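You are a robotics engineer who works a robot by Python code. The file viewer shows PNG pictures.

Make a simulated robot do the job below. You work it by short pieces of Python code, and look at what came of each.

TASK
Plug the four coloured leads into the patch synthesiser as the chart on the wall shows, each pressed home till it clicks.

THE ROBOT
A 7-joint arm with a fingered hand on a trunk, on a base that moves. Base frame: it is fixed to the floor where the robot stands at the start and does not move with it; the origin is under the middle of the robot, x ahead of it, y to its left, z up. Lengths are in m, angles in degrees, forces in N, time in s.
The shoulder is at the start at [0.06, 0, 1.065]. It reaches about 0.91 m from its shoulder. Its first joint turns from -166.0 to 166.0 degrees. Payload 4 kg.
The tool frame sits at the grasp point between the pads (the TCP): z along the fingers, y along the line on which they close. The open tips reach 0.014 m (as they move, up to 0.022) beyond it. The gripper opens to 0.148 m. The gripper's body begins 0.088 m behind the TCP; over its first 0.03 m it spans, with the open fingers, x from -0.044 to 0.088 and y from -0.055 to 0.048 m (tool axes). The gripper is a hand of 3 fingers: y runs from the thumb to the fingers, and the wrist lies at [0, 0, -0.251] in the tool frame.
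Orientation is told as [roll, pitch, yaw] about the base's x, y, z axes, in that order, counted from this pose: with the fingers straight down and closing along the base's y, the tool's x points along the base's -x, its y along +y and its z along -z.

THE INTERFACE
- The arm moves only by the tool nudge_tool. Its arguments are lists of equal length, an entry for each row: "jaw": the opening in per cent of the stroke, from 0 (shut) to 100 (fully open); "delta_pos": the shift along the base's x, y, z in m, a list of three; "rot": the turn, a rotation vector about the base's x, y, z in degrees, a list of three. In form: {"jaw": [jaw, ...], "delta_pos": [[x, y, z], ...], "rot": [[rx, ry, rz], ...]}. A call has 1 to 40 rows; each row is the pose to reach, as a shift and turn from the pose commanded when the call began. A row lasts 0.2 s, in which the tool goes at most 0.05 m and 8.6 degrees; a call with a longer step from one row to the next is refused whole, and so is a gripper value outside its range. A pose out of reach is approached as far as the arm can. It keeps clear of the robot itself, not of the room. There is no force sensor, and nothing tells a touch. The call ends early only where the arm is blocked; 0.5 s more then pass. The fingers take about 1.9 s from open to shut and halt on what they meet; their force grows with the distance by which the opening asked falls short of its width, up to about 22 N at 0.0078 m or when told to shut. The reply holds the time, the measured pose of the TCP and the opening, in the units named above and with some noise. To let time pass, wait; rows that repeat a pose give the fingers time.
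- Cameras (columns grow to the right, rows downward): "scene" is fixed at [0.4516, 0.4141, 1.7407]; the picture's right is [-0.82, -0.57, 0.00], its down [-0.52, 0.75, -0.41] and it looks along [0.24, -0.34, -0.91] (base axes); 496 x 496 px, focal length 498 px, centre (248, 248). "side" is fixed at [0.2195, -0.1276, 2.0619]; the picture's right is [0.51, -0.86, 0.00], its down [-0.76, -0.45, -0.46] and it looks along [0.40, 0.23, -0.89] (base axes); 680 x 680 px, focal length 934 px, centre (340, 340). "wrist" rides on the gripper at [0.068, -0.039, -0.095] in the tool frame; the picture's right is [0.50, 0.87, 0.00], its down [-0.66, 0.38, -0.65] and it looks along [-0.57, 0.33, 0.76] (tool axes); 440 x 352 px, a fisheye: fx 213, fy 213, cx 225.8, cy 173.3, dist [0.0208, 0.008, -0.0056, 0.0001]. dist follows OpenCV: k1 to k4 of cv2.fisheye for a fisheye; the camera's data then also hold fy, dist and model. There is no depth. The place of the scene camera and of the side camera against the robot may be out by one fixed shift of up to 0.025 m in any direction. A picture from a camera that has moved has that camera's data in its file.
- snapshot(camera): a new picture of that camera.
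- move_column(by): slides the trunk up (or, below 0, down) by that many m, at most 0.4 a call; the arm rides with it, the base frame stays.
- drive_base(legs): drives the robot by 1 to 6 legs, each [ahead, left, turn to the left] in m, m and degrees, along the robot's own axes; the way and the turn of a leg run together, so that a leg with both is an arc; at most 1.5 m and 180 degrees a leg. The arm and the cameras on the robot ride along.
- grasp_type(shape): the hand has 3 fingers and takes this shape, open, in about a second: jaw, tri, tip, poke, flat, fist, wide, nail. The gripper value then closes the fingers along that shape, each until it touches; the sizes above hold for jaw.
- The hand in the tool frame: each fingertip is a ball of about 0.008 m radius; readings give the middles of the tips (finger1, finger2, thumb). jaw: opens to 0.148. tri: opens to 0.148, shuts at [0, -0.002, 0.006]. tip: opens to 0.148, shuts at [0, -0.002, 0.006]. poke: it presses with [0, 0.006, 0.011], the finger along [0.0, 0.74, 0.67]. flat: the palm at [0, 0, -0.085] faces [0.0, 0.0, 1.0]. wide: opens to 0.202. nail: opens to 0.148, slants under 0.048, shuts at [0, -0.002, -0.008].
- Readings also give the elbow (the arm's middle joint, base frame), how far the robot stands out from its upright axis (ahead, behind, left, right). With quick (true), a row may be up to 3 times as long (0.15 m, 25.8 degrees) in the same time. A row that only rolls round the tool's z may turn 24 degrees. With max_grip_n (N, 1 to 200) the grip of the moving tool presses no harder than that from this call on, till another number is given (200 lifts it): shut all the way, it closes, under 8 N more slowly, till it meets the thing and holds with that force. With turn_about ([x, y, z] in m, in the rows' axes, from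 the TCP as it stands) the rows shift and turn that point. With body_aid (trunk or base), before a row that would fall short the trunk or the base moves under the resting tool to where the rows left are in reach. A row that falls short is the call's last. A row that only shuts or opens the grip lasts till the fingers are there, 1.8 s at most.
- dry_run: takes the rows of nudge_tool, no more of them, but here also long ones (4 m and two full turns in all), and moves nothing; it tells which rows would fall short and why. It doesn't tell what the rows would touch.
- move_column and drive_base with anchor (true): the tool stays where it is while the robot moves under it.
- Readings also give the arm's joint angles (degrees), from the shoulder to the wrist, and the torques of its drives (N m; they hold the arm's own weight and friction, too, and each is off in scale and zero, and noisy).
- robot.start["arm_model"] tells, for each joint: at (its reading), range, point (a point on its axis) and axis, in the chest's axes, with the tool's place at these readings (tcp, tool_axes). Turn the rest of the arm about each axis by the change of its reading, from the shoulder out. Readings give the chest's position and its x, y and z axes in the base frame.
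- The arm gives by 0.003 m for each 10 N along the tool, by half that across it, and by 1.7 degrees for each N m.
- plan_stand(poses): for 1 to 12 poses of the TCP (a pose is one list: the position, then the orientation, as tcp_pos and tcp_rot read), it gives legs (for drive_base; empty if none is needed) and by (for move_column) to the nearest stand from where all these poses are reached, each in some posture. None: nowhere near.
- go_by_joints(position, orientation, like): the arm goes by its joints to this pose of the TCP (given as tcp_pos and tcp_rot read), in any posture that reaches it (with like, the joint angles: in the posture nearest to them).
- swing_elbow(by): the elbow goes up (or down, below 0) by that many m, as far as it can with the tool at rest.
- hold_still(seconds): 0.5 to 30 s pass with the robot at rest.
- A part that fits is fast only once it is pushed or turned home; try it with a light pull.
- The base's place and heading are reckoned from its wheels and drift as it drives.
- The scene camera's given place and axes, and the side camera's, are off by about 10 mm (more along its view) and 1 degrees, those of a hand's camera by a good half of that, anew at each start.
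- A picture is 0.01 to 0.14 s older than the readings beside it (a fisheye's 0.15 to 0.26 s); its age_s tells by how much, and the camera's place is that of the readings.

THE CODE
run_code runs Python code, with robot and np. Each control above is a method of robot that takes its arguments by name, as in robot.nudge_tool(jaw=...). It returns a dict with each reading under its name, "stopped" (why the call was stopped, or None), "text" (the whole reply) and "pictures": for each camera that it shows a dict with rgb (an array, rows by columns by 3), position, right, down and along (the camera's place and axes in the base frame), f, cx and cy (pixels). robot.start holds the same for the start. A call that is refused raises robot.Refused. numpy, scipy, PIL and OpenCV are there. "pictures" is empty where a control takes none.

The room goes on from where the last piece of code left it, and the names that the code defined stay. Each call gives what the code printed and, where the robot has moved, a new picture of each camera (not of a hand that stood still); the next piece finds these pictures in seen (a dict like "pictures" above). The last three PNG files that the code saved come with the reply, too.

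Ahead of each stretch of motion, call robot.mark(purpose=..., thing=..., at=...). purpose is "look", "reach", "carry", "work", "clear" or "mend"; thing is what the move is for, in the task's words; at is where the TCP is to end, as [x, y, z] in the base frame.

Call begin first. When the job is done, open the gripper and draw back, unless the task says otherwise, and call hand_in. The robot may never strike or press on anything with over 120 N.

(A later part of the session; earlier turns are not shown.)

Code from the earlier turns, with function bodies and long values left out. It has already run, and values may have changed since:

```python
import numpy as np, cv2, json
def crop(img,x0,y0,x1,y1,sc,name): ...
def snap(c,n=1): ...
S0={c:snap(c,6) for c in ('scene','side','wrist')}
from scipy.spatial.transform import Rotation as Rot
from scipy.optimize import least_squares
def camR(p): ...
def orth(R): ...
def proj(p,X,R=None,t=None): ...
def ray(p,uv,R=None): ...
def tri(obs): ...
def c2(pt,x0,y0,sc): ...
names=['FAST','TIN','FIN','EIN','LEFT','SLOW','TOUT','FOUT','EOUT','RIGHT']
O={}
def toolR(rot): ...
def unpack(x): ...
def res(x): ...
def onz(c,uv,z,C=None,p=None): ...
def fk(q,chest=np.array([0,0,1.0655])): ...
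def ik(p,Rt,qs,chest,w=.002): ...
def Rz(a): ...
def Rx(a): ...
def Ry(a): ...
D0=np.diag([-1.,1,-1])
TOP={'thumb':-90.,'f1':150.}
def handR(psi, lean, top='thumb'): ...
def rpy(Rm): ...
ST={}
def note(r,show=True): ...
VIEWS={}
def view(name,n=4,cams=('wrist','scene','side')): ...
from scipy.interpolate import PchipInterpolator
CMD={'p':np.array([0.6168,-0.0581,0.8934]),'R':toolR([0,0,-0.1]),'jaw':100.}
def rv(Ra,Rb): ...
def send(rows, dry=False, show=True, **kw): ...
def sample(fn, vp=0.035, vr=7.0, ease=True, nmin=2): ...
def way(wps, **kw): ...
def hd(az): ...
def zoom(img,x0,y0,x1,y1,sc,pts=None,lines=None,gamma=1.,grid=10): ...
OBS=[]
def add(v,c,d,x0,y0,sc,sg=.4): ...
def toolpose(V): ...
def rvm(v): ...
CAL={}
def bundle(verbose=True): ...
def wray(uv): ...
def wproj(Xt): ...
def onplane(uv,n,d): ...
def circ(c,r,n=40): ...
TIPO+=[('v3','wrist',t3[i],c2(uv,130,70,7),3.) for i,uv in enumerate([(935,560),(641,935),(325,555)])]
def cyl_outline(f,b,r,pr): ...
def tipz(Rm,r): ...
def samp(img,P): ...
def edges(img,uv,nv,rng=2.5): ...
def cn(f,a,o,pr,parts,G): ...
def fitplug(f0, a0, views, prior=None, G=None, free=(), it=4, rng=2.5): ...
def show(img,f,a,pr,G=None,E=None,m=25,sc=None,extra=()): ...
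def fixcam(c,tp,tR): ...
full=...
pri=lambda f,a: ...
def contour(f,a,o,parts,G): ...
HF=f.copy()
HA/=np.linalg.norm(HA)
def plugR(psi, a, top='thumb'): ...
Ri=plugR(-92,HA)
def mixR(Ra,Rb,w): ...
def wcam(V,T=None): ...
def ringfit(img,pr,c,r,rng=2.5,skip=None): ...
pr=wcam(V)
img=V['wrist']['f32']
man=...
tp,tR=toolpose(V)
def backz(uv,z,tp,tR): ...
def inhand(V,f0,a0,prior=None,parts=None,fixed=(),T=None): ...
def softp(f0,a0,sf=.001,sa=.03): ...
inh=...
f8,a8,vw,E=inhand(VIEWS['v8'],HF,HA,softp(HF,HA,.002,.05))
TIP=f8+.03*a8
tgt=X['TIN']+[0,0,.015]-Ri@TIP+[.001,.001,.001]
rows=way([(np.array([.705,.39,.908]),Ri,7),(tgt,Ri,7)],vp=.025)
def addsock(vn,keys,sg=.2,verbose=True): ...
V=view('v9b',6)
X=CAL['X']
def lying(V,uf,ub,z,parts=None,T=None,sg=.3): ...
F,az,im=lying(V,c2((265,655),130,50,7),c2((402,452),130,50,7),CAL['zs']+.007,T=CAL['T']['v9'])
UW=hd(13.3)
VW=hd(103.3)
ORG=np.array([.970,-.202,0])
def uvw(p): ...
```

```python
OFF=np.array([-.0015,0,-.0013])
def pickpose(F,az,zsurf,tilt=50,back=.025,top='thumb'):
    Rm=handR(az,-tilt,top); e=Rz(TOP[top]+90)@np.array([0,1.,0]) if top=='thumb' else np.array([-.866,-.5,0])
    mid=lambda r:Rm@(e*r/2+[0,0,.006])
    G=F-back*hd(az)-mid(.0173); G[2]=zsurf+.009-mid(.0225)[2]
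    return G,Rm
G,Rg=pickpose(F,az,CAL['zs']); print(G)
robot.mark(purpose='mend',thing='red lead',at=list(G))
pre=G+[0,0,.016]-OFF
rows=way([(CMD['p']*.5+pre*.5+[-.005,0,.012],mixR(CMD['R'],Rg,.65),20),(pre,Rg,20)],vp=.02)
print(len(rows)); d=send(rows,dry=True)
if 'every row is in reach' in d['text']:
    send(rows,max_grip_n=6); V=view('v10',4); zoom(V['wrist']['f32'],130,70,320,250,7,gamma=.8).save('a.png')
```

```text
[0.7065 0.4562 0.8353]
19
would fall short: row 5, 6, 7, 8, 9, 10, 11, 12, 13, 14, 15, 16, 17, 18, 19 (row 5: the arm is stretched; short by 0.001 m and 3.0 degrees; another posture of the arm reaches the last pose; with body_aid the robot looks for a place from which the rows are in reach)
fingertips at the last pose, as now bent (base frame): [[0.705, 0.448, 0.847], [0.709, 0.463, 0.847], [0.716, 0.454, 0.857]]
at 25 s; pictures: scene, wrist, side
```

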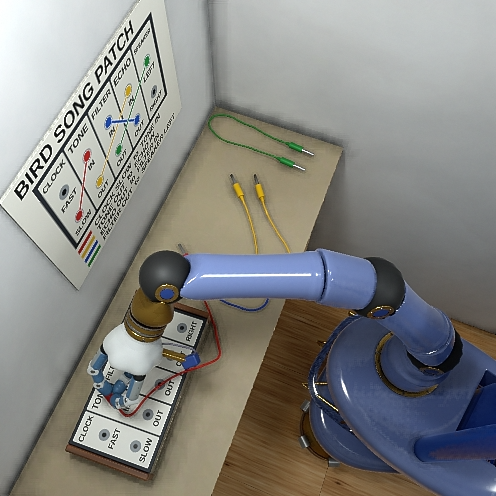

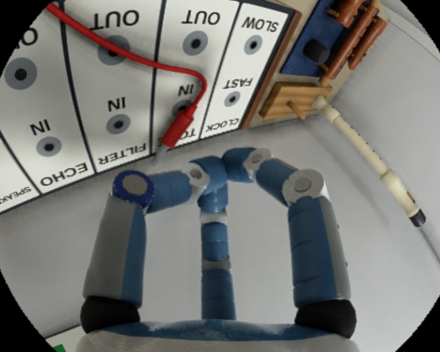

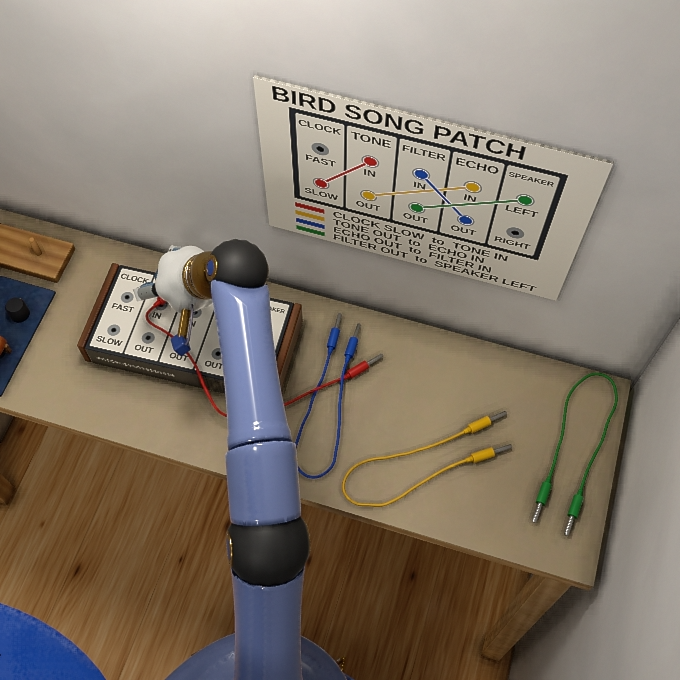

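```python
def dec(Rm):
    b,l,r_=Rot.from_matrix(Rm@D0).as_euler('ZYZ',degrees=True); return np.array([b,l,r_])
def comp(e): return Rot.from_euler('ZYZ',e,degrees=True).as_matrix()@D0
def swing(Ra,Rb,spin=None,via=-160.):
    # turn from Ra to Rb, the wrist's lean passing on the side of azimuth via; spin: wanted sense and rough size of the whole yaw
    ea,eb=dec(Ra),dec(Rb)
    for e in(ea,eb):
        k=np.round((via-e[0])/360); e[0]+=360*k
    tot=(eb[0]+eb[2])-(ea[0]+ea[2]); eb[2]+=360*np.round(((spin or 0)-tot)/360)
    return lambda w:comp(ea+(eb-ea)*w)
def curve(pts,Rf,jaws,wr=None,**kw):
    # pts: TCP waypoints after the present one; wr: share of the turn done at each; jaws likewise
    Pp=np.array([CMD['p']]+list(pts),float); n=len(Pp); wr=np.r_[0,wr] if wr is not None else np.linspace(0,1,n); J=np.r_[CMD['jaw'],jaws]
    ang=sum(np.linalg.norm(rv(Rf(x+.05),Rf(x))) for x in np.arange(0,1,.05))
    d=np.r_[0,np.cumsum(np.maximum(np.maximum(np.linalg.norm(np.diff(Pp,axis=0),axis=1)/kw.get('vp',.035),np.abs(np.diff(wr))*ang/7),1e-3))]; d/=d[-1]
    fp=PchipInterpolator(d,Pp); fw=PchipInterpolator(d,wr)
    return sample(lambda x:(fp(min(x,1)),Rf(float(fw(min(x,1)))),float(np.interp(x,d,J))),**kw)
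Rf=swing(CMD['R'],Rg,80)
rows=curve([CMD['p']*.5+pre*.5+[-.005,0,.012],pre],Rf,[20,20],[.65,1],vp=.02)
print(len(rows)); d=send(rows,dry=True)
if 'every row is in reach' in d['text']:
    send(rows,max_grip_n=6); V=view('v10',4); zoom(V['wrist']['f32'],130,70,320,250,7,gamma=.8).save('a.png')
```

```text
21
every row is in reach
fingertips at the last pose, as now bent (base frame): [[0.705, 0.448, 0.847], [0.709, 0.463, 0.847], [0.716, 0.454, 0.857]]
t 29.9 tcp [0.7069, 0.4567, 0.8513] [-50.0, -0.2, 77.5] w 0.0291 stopped None
 tips [[0.0193, 0.012, 0.0062], [-0.0191, 0.0113, 0.0057], [0.0001, -0.0232, 0.0059]] 
 q [-57.8, 39.4, 12.1, 45.4, -56.5, 85.1, -101.4] tau [0.36, -18.22, 0.23, -5.83, -0.89, -0.27, 0.05] 
 base [0.2045, 0.0016, -0.4] chest [0.2054, -0.0003, 0.7058]
 err mm [-1.1  0.5 -1.3] deg [ 0.2  -0.04 -0.11]
at 30 s; pictures: scene, wrist, side, a.png
```

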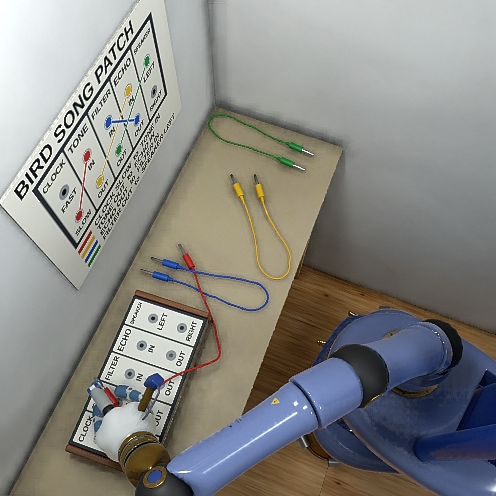

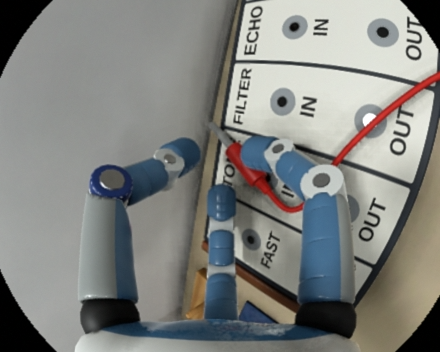

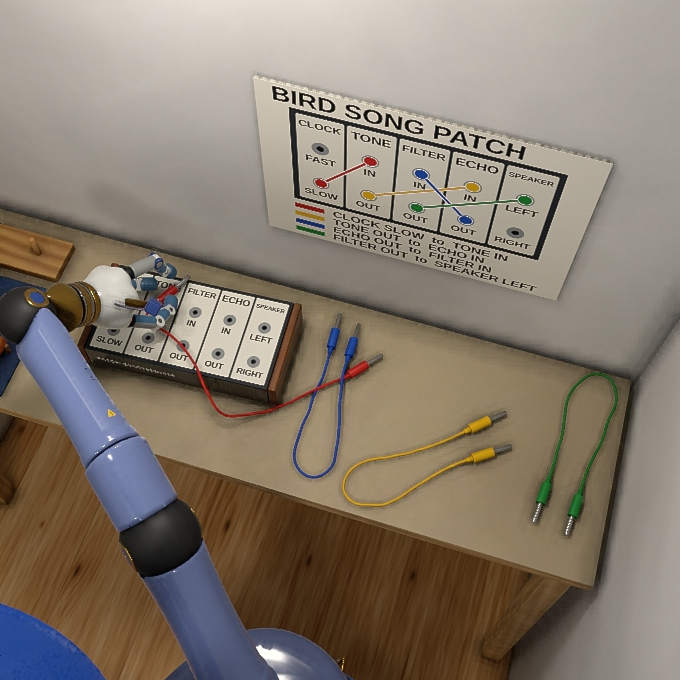

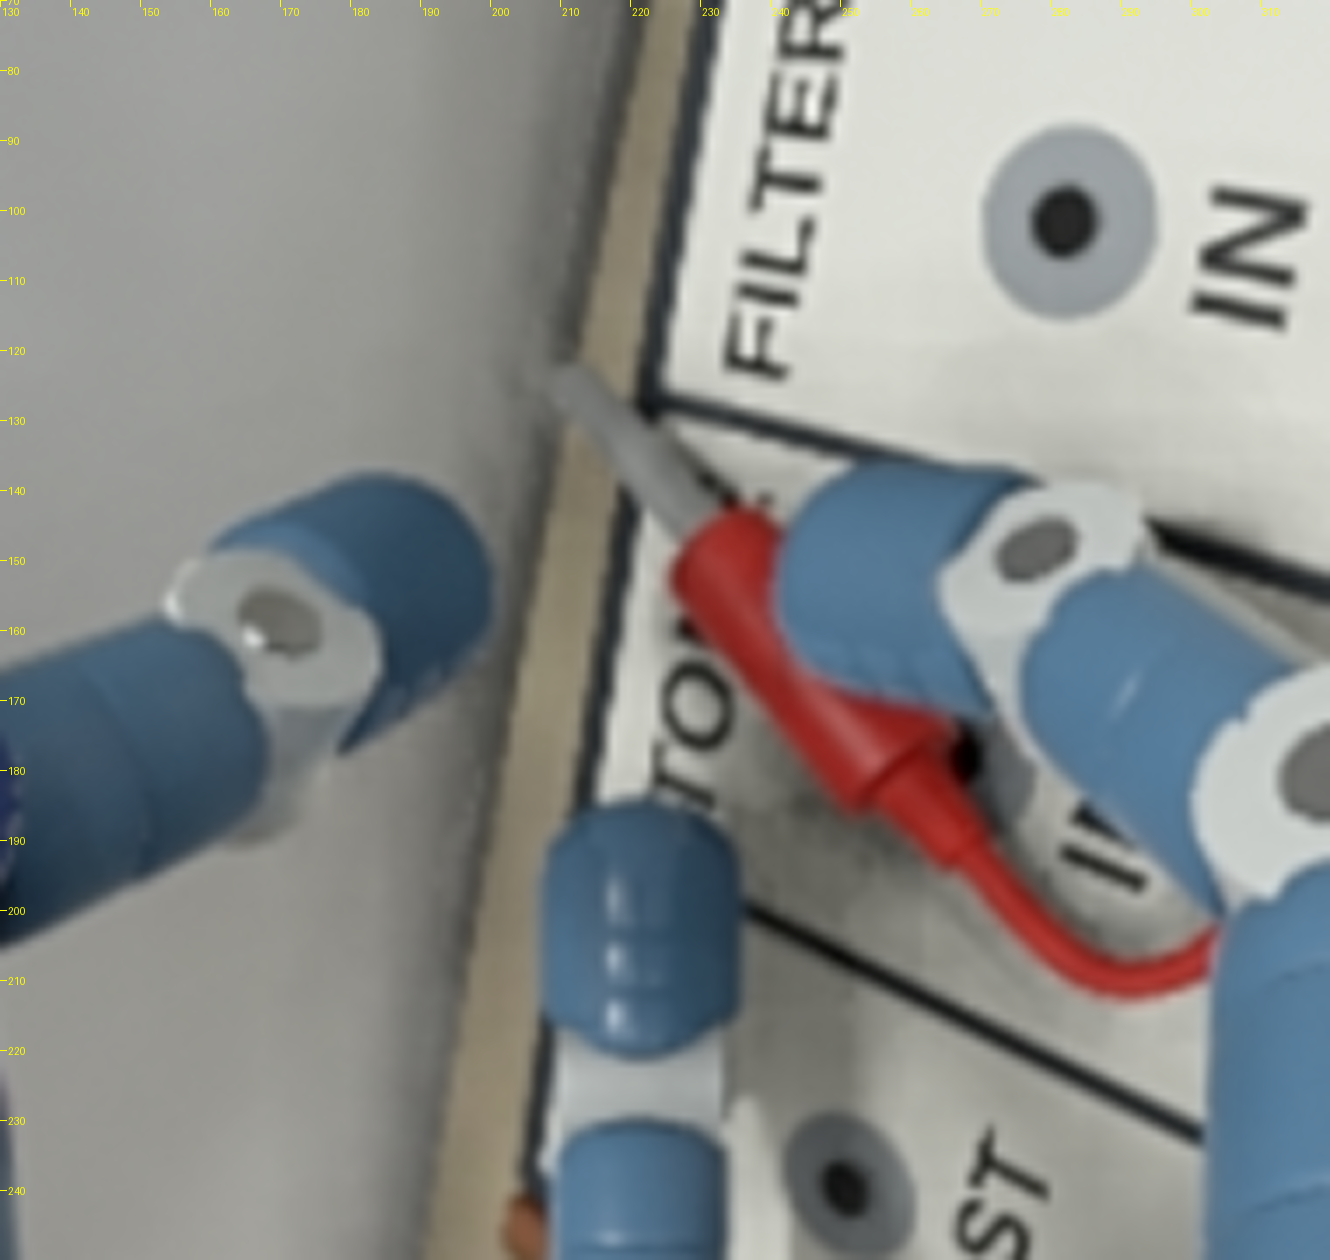

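```python
addsock('v10',['FAST','FIN','EIN','EOUT'],verbose=False)
TIPO=[t for t in TIPO if t[1]!='wrist']
bundle(); X=CAL['X']
def wv(vn,parts,T=None,sg=.3):
    V=VIEWS[vn]; tp,tR=T or CAL['T'].get(vn) or toolpose(V); return (V['wrist']['f32'],tp+tR@CAL['mp'],wcam(V,(tp,tR)),parts,sg)
def fv(vn,c,parts,sg=.5):
    Rc,tc=CAL['C'][c]; return (VIEWS[vn][c]['f32'],tc,(lambda Xw:proj(S0[c],Xw,Rc,tc)),parts,sg)
p10=[('side','Rb',1,-.004,-.002,2),('side','Rb',-1,-.030,-.003,8),('side','Rp',1,.006,.022,6),('side','Rp',-1,.006,.022,6),('front',[-60,-45,-30,-15,0,15,30,45,60]),('back',[-110,-120])]
vw=[wv('v9',full),wv('v10',p10)]
f,a,Gx,E,so=fitplug(F,hd(az),vw)
print(f,a,so.cost,np.degrees(np.arctan2(a[1],a[0])),CAL['zs']); show(vw[1][0],f,a,vw[1][2],E=E[1],m=10).save('a.png')
tp,tR=CAL['T']['v10']; print('in tool',(f-tp)@tR,(f-.025*a-tp)@tR,tp)
```

```text
big v1 wrist r2b [-0.8  0.6]
  tip v0 scene [-1. -1.]
  tip v0 scene [1.2 0. ]
  tip v0 side [-3.  -1.4]
  tip v1 scene [-0.7 -1.5]
  tip v1 scene [ 1.  -0.1]
  tip v1 side [-1.3 -0.4]
cost 68.96941722873262 431
mount [ 9.0588 -1.2088 -2.5476] +- [0.7034 0.3443 0.875 ] [0.1303 0.4962 0.124 ] +- [0.086  0.0721 0.0696]
zs zp Lb Lp [0.8146 0.7666 0.0332 0.0281] [0.0007 0.0009 0.0003 0.0004]
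v0 drift [ 0.0042  0.0009  0.      0.0004 -0.0005 -0.0023]
[0.7294 0.45   0.8201] [ 0.9741 -0.2258 -0.0097] 100.05178497537736 -13.048903620803843 0.8145713140001096
in tool [0.0018 0.009  0.0366] [0.0016 0.0249 0.0173] [0.7081 0.4563 0.8506]
at 30 s; pictures: a.png
```

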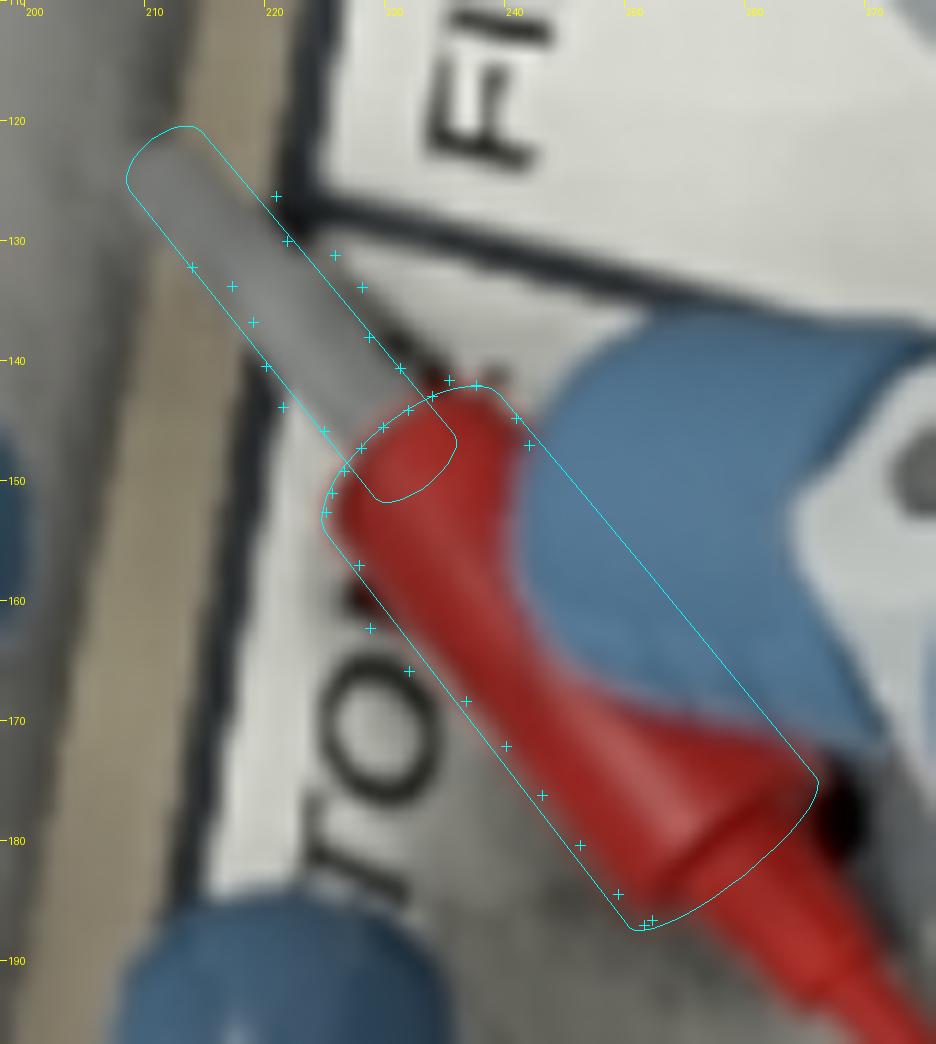

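```python
F=f; az=-13.
G,Rg=pickpose(F,az,.8135); OFF=np.array([-.0005,.0003,-.0015])
c0=G-OFF
rows=way([(c0+[0,0,-.0015],Rg,20)],vp=.006)
send(rows,max_grip_n=6)
print('tips world',np.array(ST['r']['tcp_pos'])+np.array(ST['r']['fingertips'])@Rg.T)
rows=[(c0+[0,0,-.0025],Rg,16),(c0+[0,0,-.0035],Rg,12.5),(c0+[0,0,-.004],Rg,9),(c0+[0,0,-.004],Rg,9),(c0+[0,0,-.004],Rg,9)]
send(rows); V=view('v11',4); tp,tR=toolpose(V)
print('tips world',tp+np.array(V['r']['fingertips'])@tR.T)
f_,a_=(F-tp)@tR,a@tR
zoom(V['wrist']['f32'],150,90,300,230,8,gamma=.8,lines=[circ(np.array(t),.008) for t in V['r']['fingertips']]+[cyl_outline(f_,f_-.032*a_,.007,wproj),cyl_outline(f_+.03*a_,f_,.0032,wproj)]).save('a.png')
```

```text
t 31.3 tcp [0.7054, 0.4547, 0.8367] [-49.8, -0.1, 76.8] w 0.0292 stopped None
 tips [[0.0207, 0.0112, 0.0057], [-0.0191, 0.0113, 0.0057], [0.0001, -0.0232, 0.0059]] 
 q [-57.6, 39.0, 11.9, 48.8, -56.4, 83.9, -98.9] tau [1.01, -16.8, 0.22, -5.33, -0.55, -0.04, 0.04] 
 base [0.2045, 0.0016, -0.4] chest [0.2053, -0.0003, 0.7058]
 err mm [-1.  -0.4  1.7] deg [ 0.14  0.17 -0.2 ]
tips world [[0.698  0.4352 0.8245]
 [0.7069 0.474  0.8244]
 [0.7243 0.4502 0.8507]]
t 37.4 tcp [0.7062, 0.4544, 0.8314] [-49.8, -0.1, 76.8] w 0.0209 stopped None
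 tips [[0.0143, 0.0059, 0.0033], [-0.0123, 0.0057, 0.0048], [0.0002, -0.0131, 0.0039]] 
 q [-57.6, 38.8, 11.9, 49.7, -56.4, 83.5, -98.3] tau [0.23, -17.78, 0.29, -6.29, -0.86, -0.13, 0.0] 
 base [0.2045, 0.0016, -0.4] chest [0.2055, -0.0003, 0.7058]
 err mm [-0.2 -0.7 -1.1] deg [ 0.14  0.17 -0.2 ]
tips world [[0.7026 0.441  0.8249]
 [0.7099 0.4666 0.824 ]
 [0.7182 0.4518 0.8389]]
at 38 s; pictures: scene, wrist, side, a.png
```

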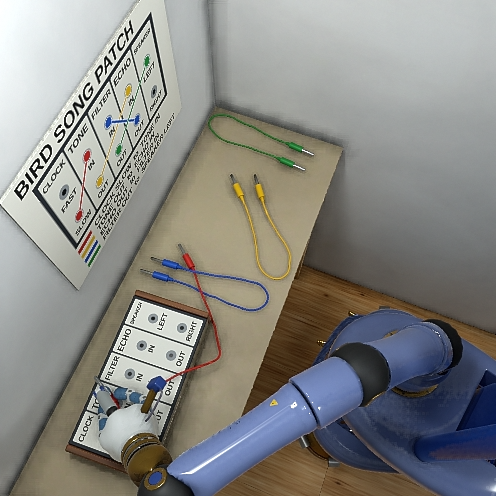

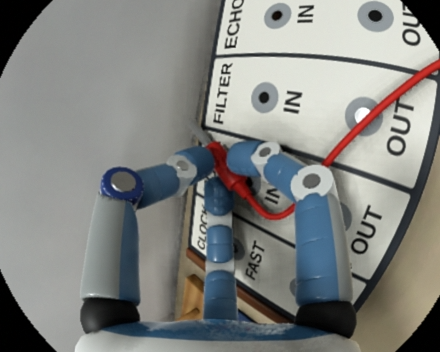

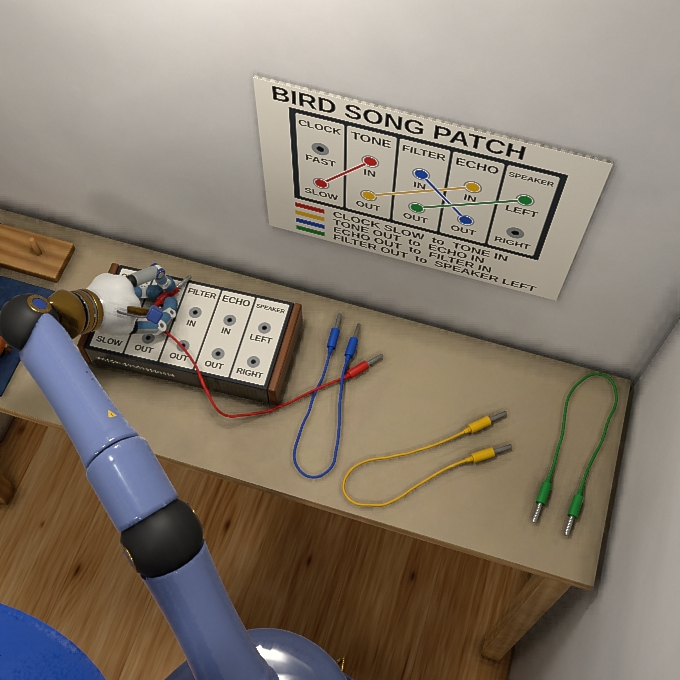

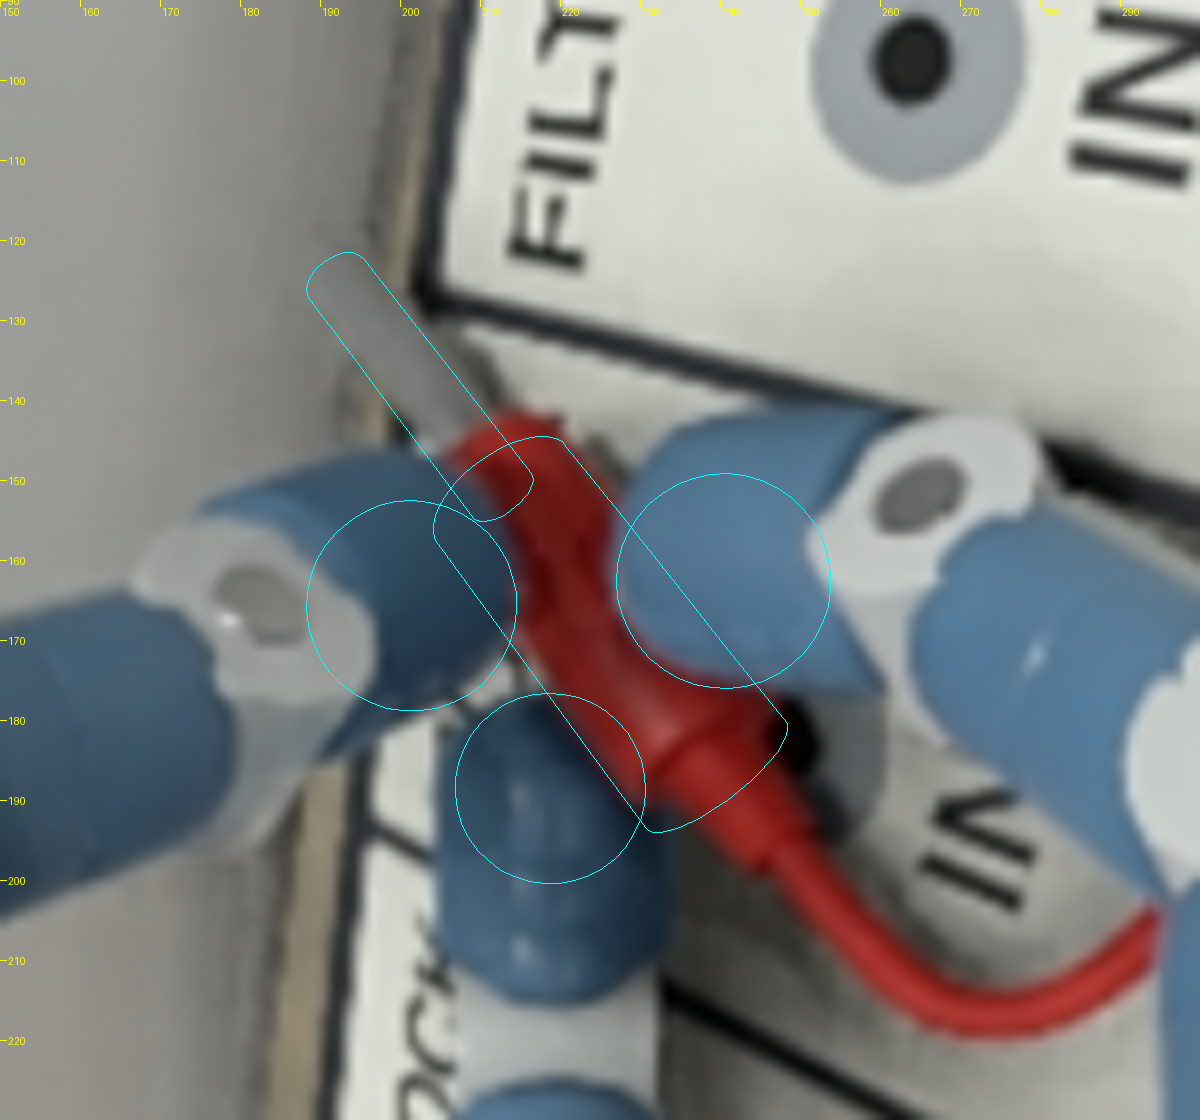

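```python
robot.mark(purpose='carry',thing='red lead',at=list(X['TIN']+[0,0,.03]))
p0=CMD['p'].copy()
rows=way([(p0+[-.002,0,.012],Rg,9),(p0+[-.012,-.004,.03],Rg,9)],vp=.008)
send(rows); V=view('v12',4); tp,tR=toolpose(V)
zoom(V['wrist']['f32'],150,90,300,230,8,gamma=.8,lines=[circ(np.array(t),.008) for t in V['r']['fingertips']]+[cyl_outline(f_,f_-.032*a_,.007,wproj),cyl_outline(f_+.03*a_,f_,.0032,wproj)]).save('a.png')
zoom(V['side']['f32'],130,250,220,340,10).save('b.png'); zoom(V['scene']['f32'],70,360,140,430,12).save('c.png')
```

```text
t 39.8 tcp [0.6938, 0.4512, 0.86] [-49.8, -0.1, 76.8] w 0.0209 stopped None
 tips [[0.0143, 0.0059, 0.0033], [-0.0123, 0.0057, 0.0048], [0.0002, -0.0131, 0.0039]] 
 q [-58.7, 37.6, 12.0, 46.7, -56.2, 86.9, -101.0] tau [-0.15, -17.94, 0.11, -6.53, -0.9, -0.09, -0.01] 
 base [0.2045, 0.0016, -0.4] chest [0.2055, -0.0003, 0.7058]
 err mm [-0.6  0.1 -2.5] deg [ 0.14  0.17 -0.2 ]
at 40 s; pictures: scene, wrist, side, a.png, b.png, c.png
```

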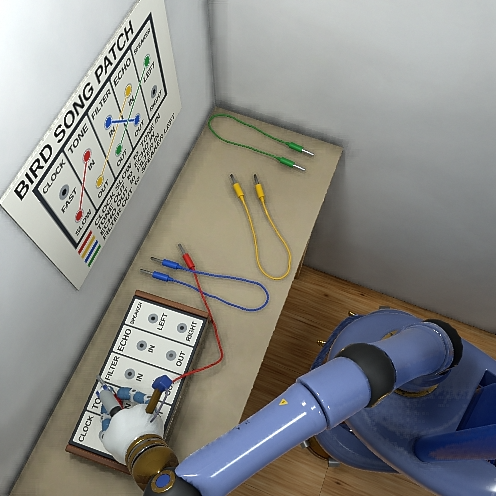

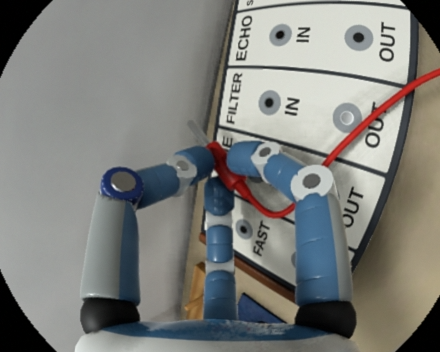

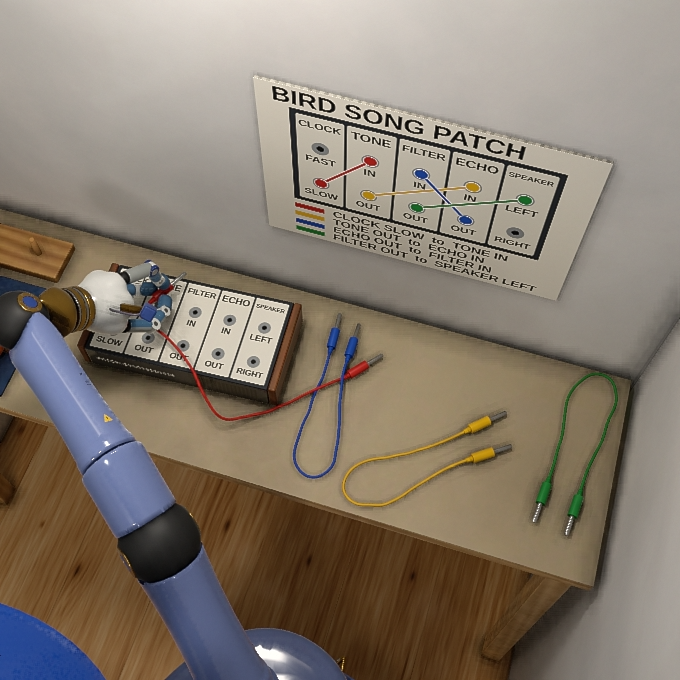

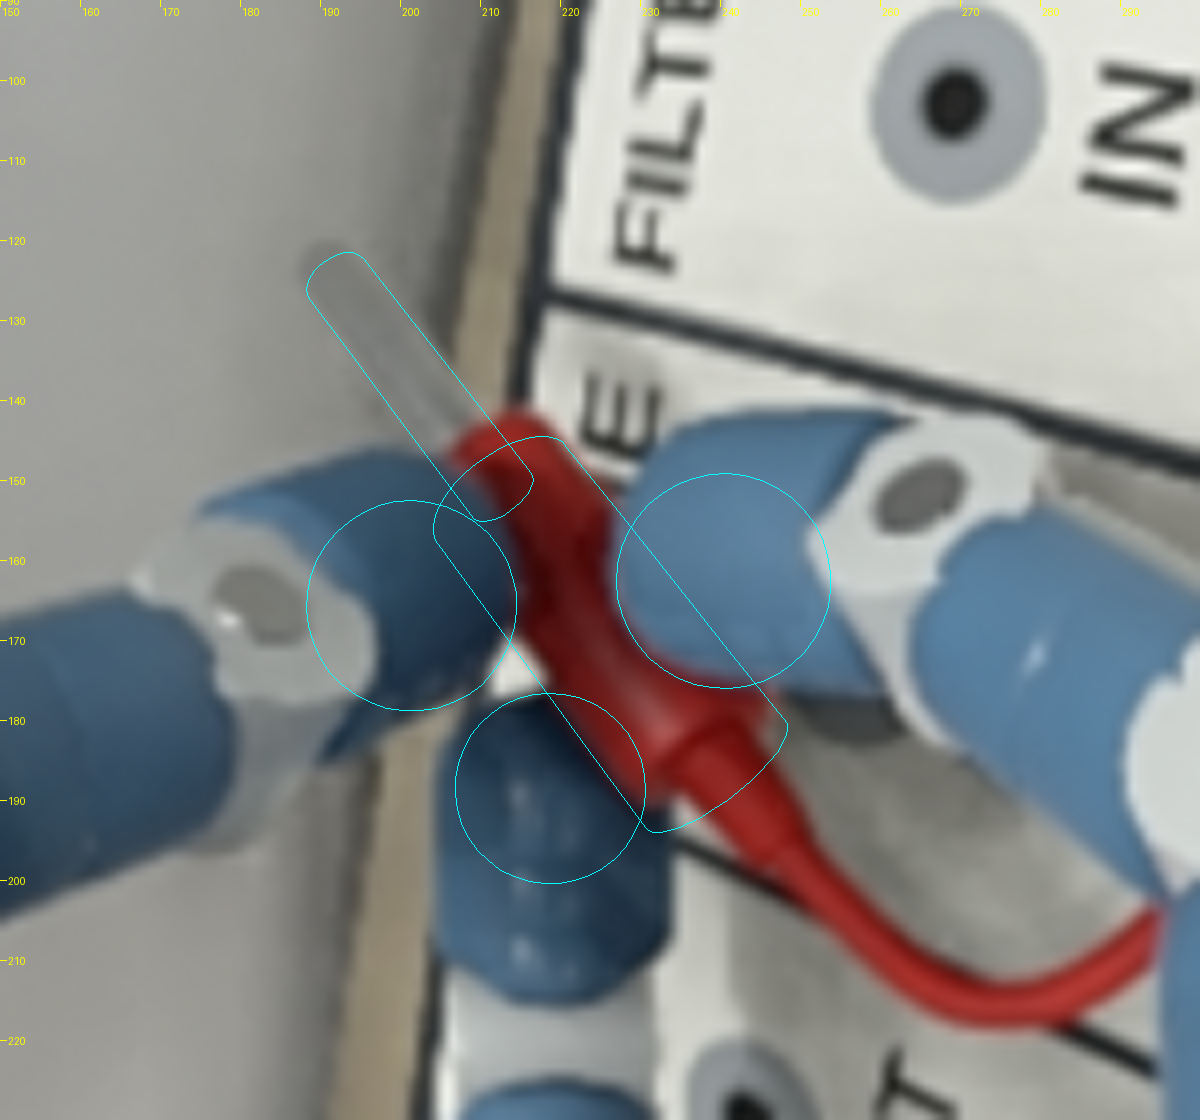

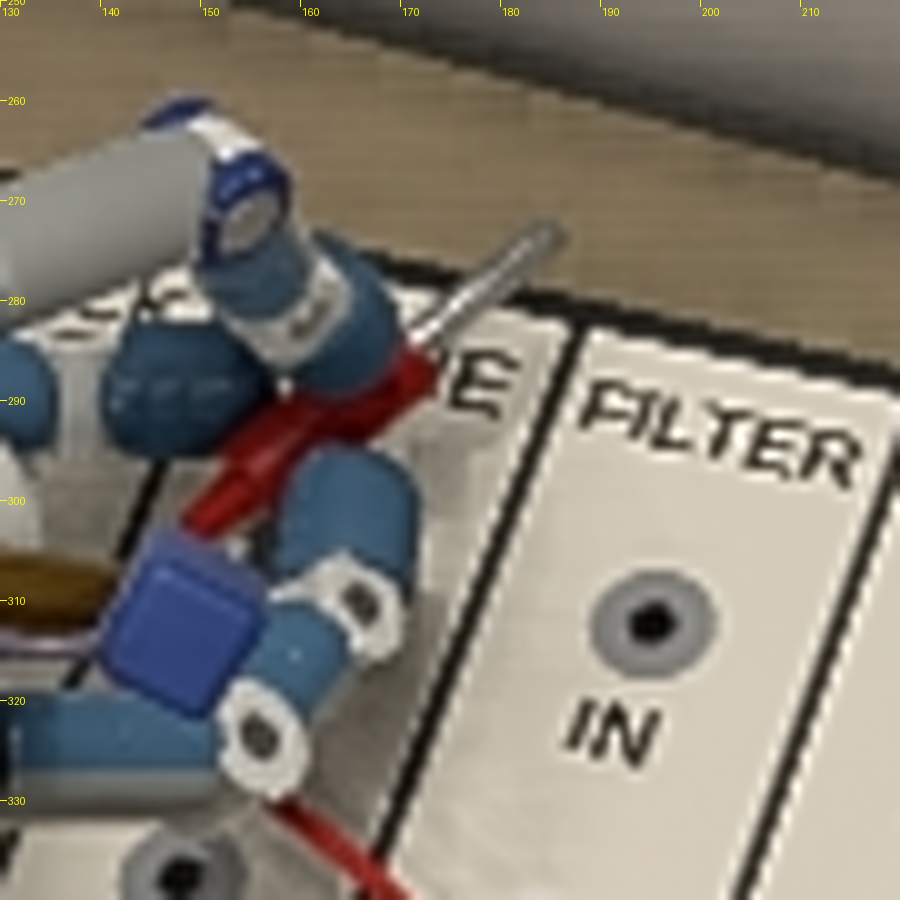

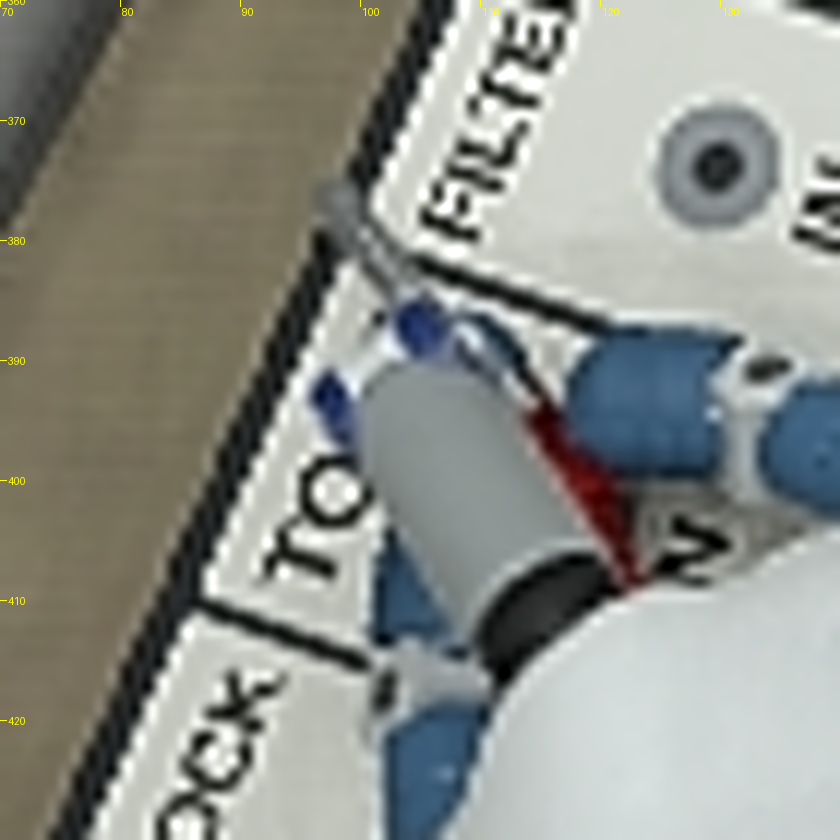

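```python
HF=f_+.002*a_; HA=a_.copy(); print(HF,HA)
Ri=plugR(-100,HA); TIP=HF+.03*HA
hov=X['TIN']+[0,0,.016]-Ri@TIP-OFF
Rf=swing(CMD['R'],Ri,-80)
rows=curve([np.array([.69,.445,.888]),hov],Rf,[9,9],[.6,1],vp=.02,vr=6)
print(len(rows),'lowest tip',min((p+Rm@TIP)[2] for p,Rm,_ in rows)); d=send(rows,dry=True)
if 'every row is in reach' in d['text']:
    send(rows); V=view('v13',6); zoom(V['wrist']['f32'],140,70,290,220,8,gamma=.8).save('a.png')
    zoom(V['side']['f32'],120,250,220,350,10).save('b.png'); zoom(V['scene']['f32'],80,360,160,440,12).save('c.png')
```

```text
[-0.0005 -0.0073  0.0262] [-0.0021 -0.6395  0.7688]
25 lowest tip 0.8320938772059902
every row is in reach
fingertips at the last pose, as now bent (base frame): [[0.681, 0.452, 0.887], [0.707, 0.447, 0.887], [0.692, 0.434, 0.875]]
t 47.7 tcp [0.6945, 0.442, 0.887] [39.8, 0.3, -9.9] w 0.0143 stopped None
 tips [[0.0128, 0.0083, 0.006], [-0.0129, 0.008, 0.0064], [-0.0002, -0.0155, 0.0061]] 
 q [-23.9, 26.5, 20.2, 55.9, 17.2, 68.5, -42.5] tau [0.46, -15.18, 1.42, -6.21, 0.43, -0.58, 0.01] 
 base [0.2045, 0.0016, -0.4] chest [0.2054, -0.0004, 0.7058]
 err mm [ 0.2 -0.8  0.1] deg [0.07 0.17 0.1 ]
at 48 s; pictures: scene, wrist, side, a.png, b.png, c.png
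```

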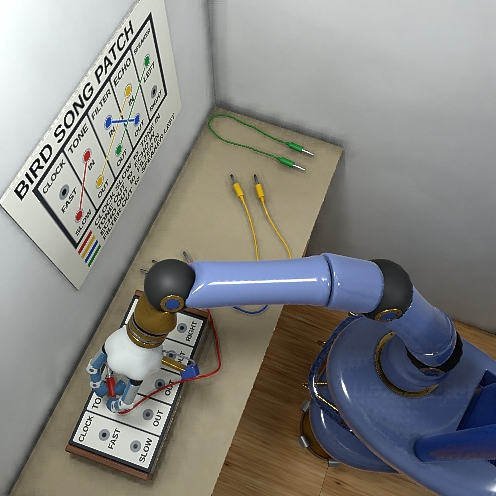

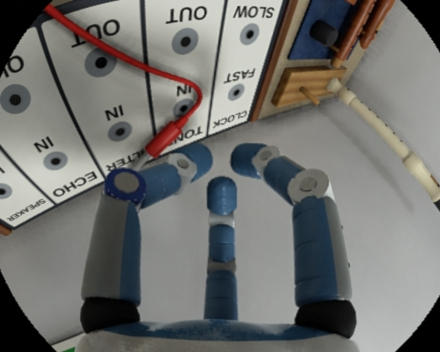

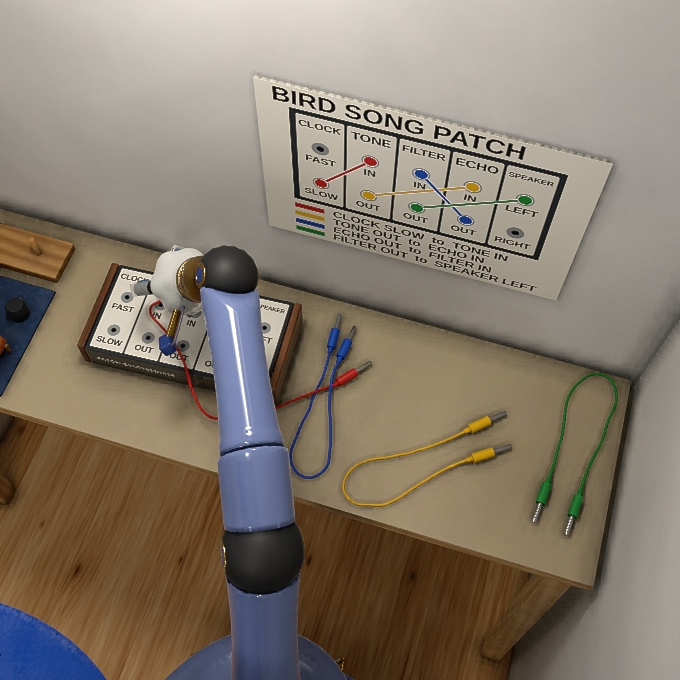

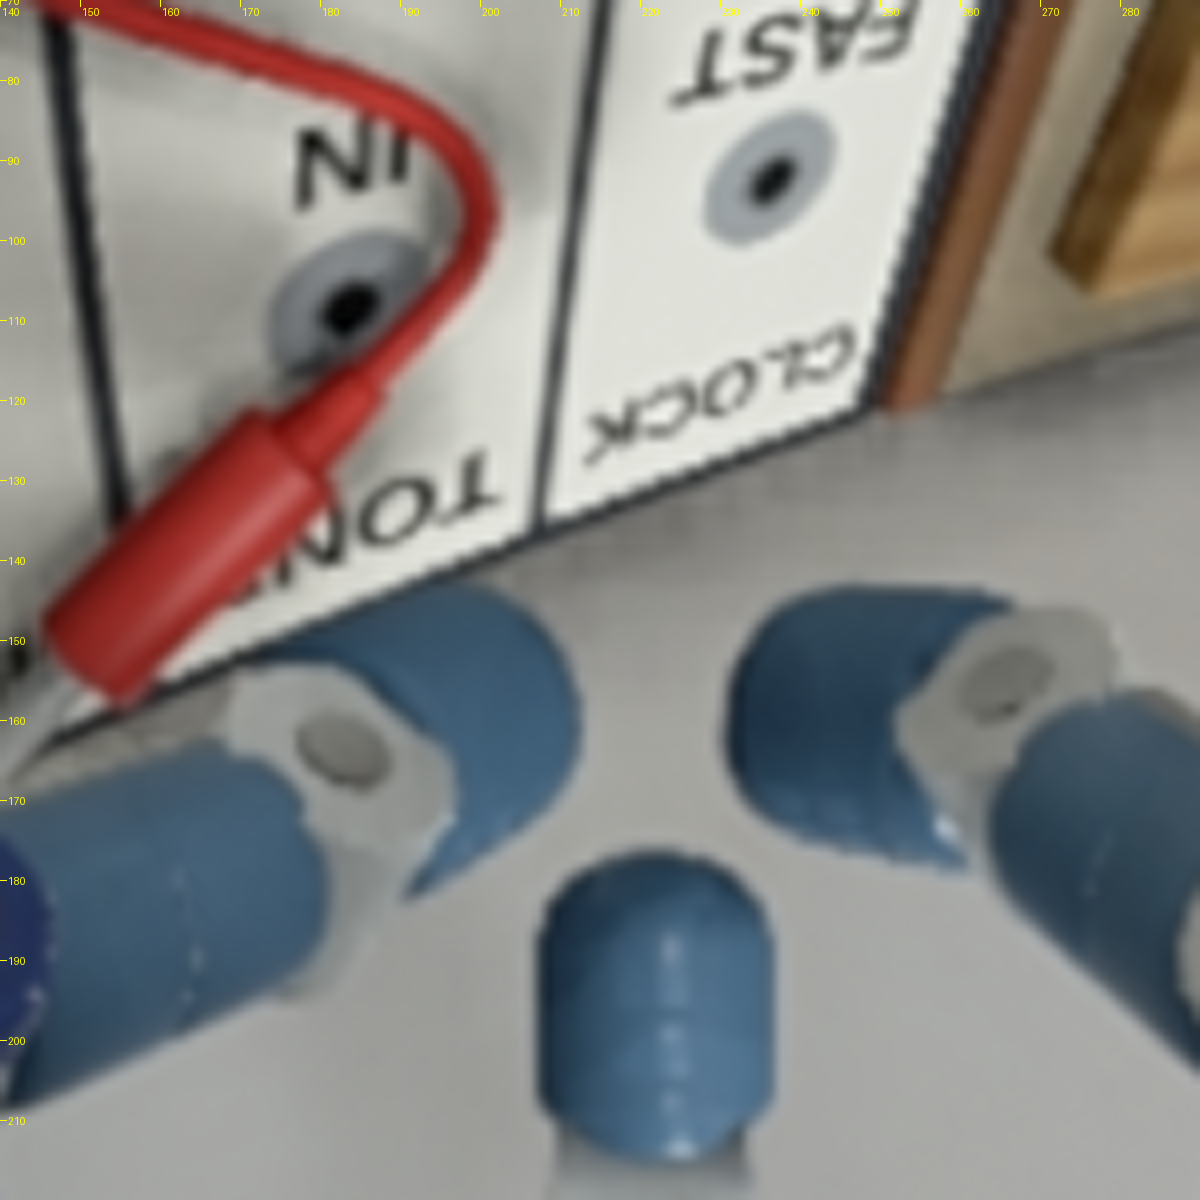

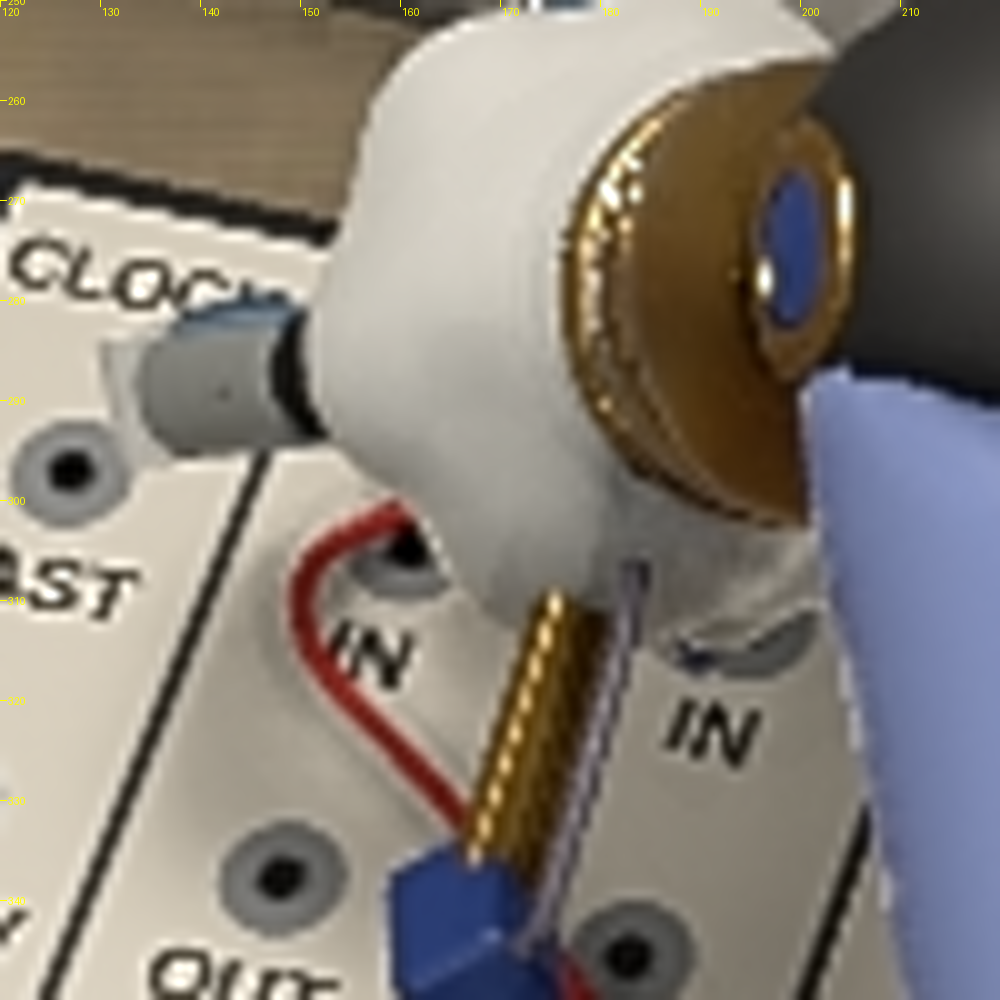

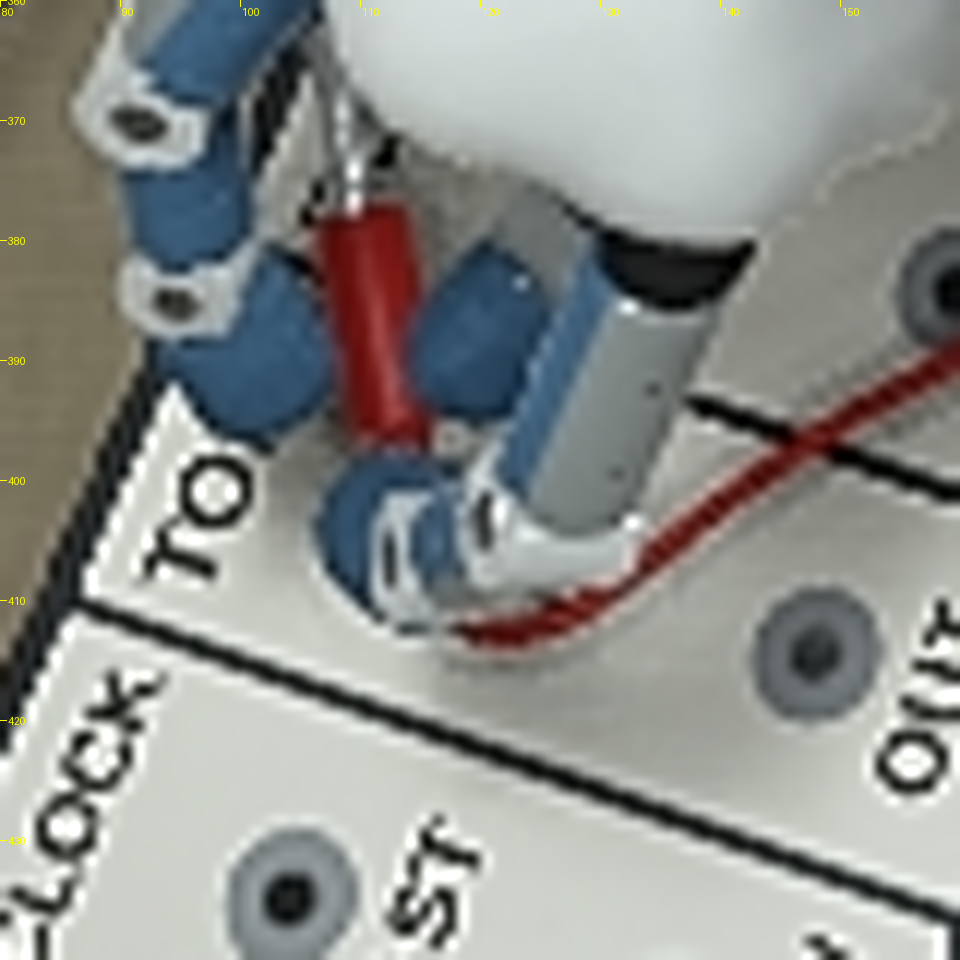

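```python
addsock('v13',['FAST','SLOW','TOUT','FIN','EIN','EOUT','FOUT'],verbose=False); bundle(False); X=CAL['X']
V=VIEWS['v13']
pl=[('side','Rb',1,-.030,-.003,8),('side','Rb',-1,-.030,-.003,8),('front',[-60,-45,-30,30,45,60]),('back',[-110,-120,110,120])]
F,az,im=lying(V,c2((88,668),140,70,8),c2((292,445),140,70,8),.8203,parts=pl,T=CAL['T']['v13']); im.save('a.png')
print(uvw(F),CAL['zs'])
for uv in[(372,361),(355,372),(338,382)]: print('r1',uvw(onz('side',uv,.7666,CAL['C'])))
qn=np.array(ST['r']['joint angles'])
for base,h in(([.205,0],.706),([.205,0],.80),([.19,.15],.706),([.19,.15],.76)):
    chest=np.array([*base,h]); print(base,h)
    G,Rg=pickpose(F,az,.8135,55,top='f1')
    for nm,p,Rm,j in[('pick',G,Rg,140),('TIN',X['TIN']+[-.01,0,.07],handR(190,35,'f1'),-80),('SLOW',X['SLOW']+[-.01,0,.07],handR(190,35,'f1'),-80)]:
        q,e=ik(p,Rm,np.array([-50,30,10,50,-30,70,j]),chest); print('  ',nm,q.round(0),round(e,3))
```

```text
front [0.7349 0.4296 0.8203] az -38.8 cost 21.6
[-0.0835  0.6687  0.8203] 0.814082566187091
r1 [-0.0871  0.377   0.7666]
r1 [-0.1125  0.3963  0.7666]
r1 [-0.1361  0.4158  0.7666]
[0.205, 0] 0.706
   pick [-65.  61. -12.  13. -47. 104. 142.] 2.237
   TIN [-53.  32.   8.  43. -30.  81. -72.] 0.001
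   SLOW [-62.  31.   8.  45. -34.  84. -64.] 0.001
[0.205, 0] 0.8
   pick [-64.  68.  -9.  13. -48. 104. 149.] 0.223
   TIN [-53.  28.   7.  68. -32.  63. -63.] 0.001
   SLOW [-61.  27.   8.  69. -35.  68. -54.] 0.001
[0.19, 0.15] 0.706
   pick [-57.  29.  -4.  68. -53.  87. 157.] 0.001
   TIN [-40.   9.   4.  78. -21.  65. -82.] 0.001
   SLOW [-48.   5.   8.  83. -27.  68. -70.] 0.001
[0.19, 0.15] 0.76
   pick [-57.  30.  -4.  76. -53.  82. 164.] 0.001
   TIN [-40.   8.   3.  89. -23.  56. -78.] 0.001
   SLOW [-48.   4.   7.  93. -29.  60. -66.] 0.001
at 48 s; pictures: a.png
```

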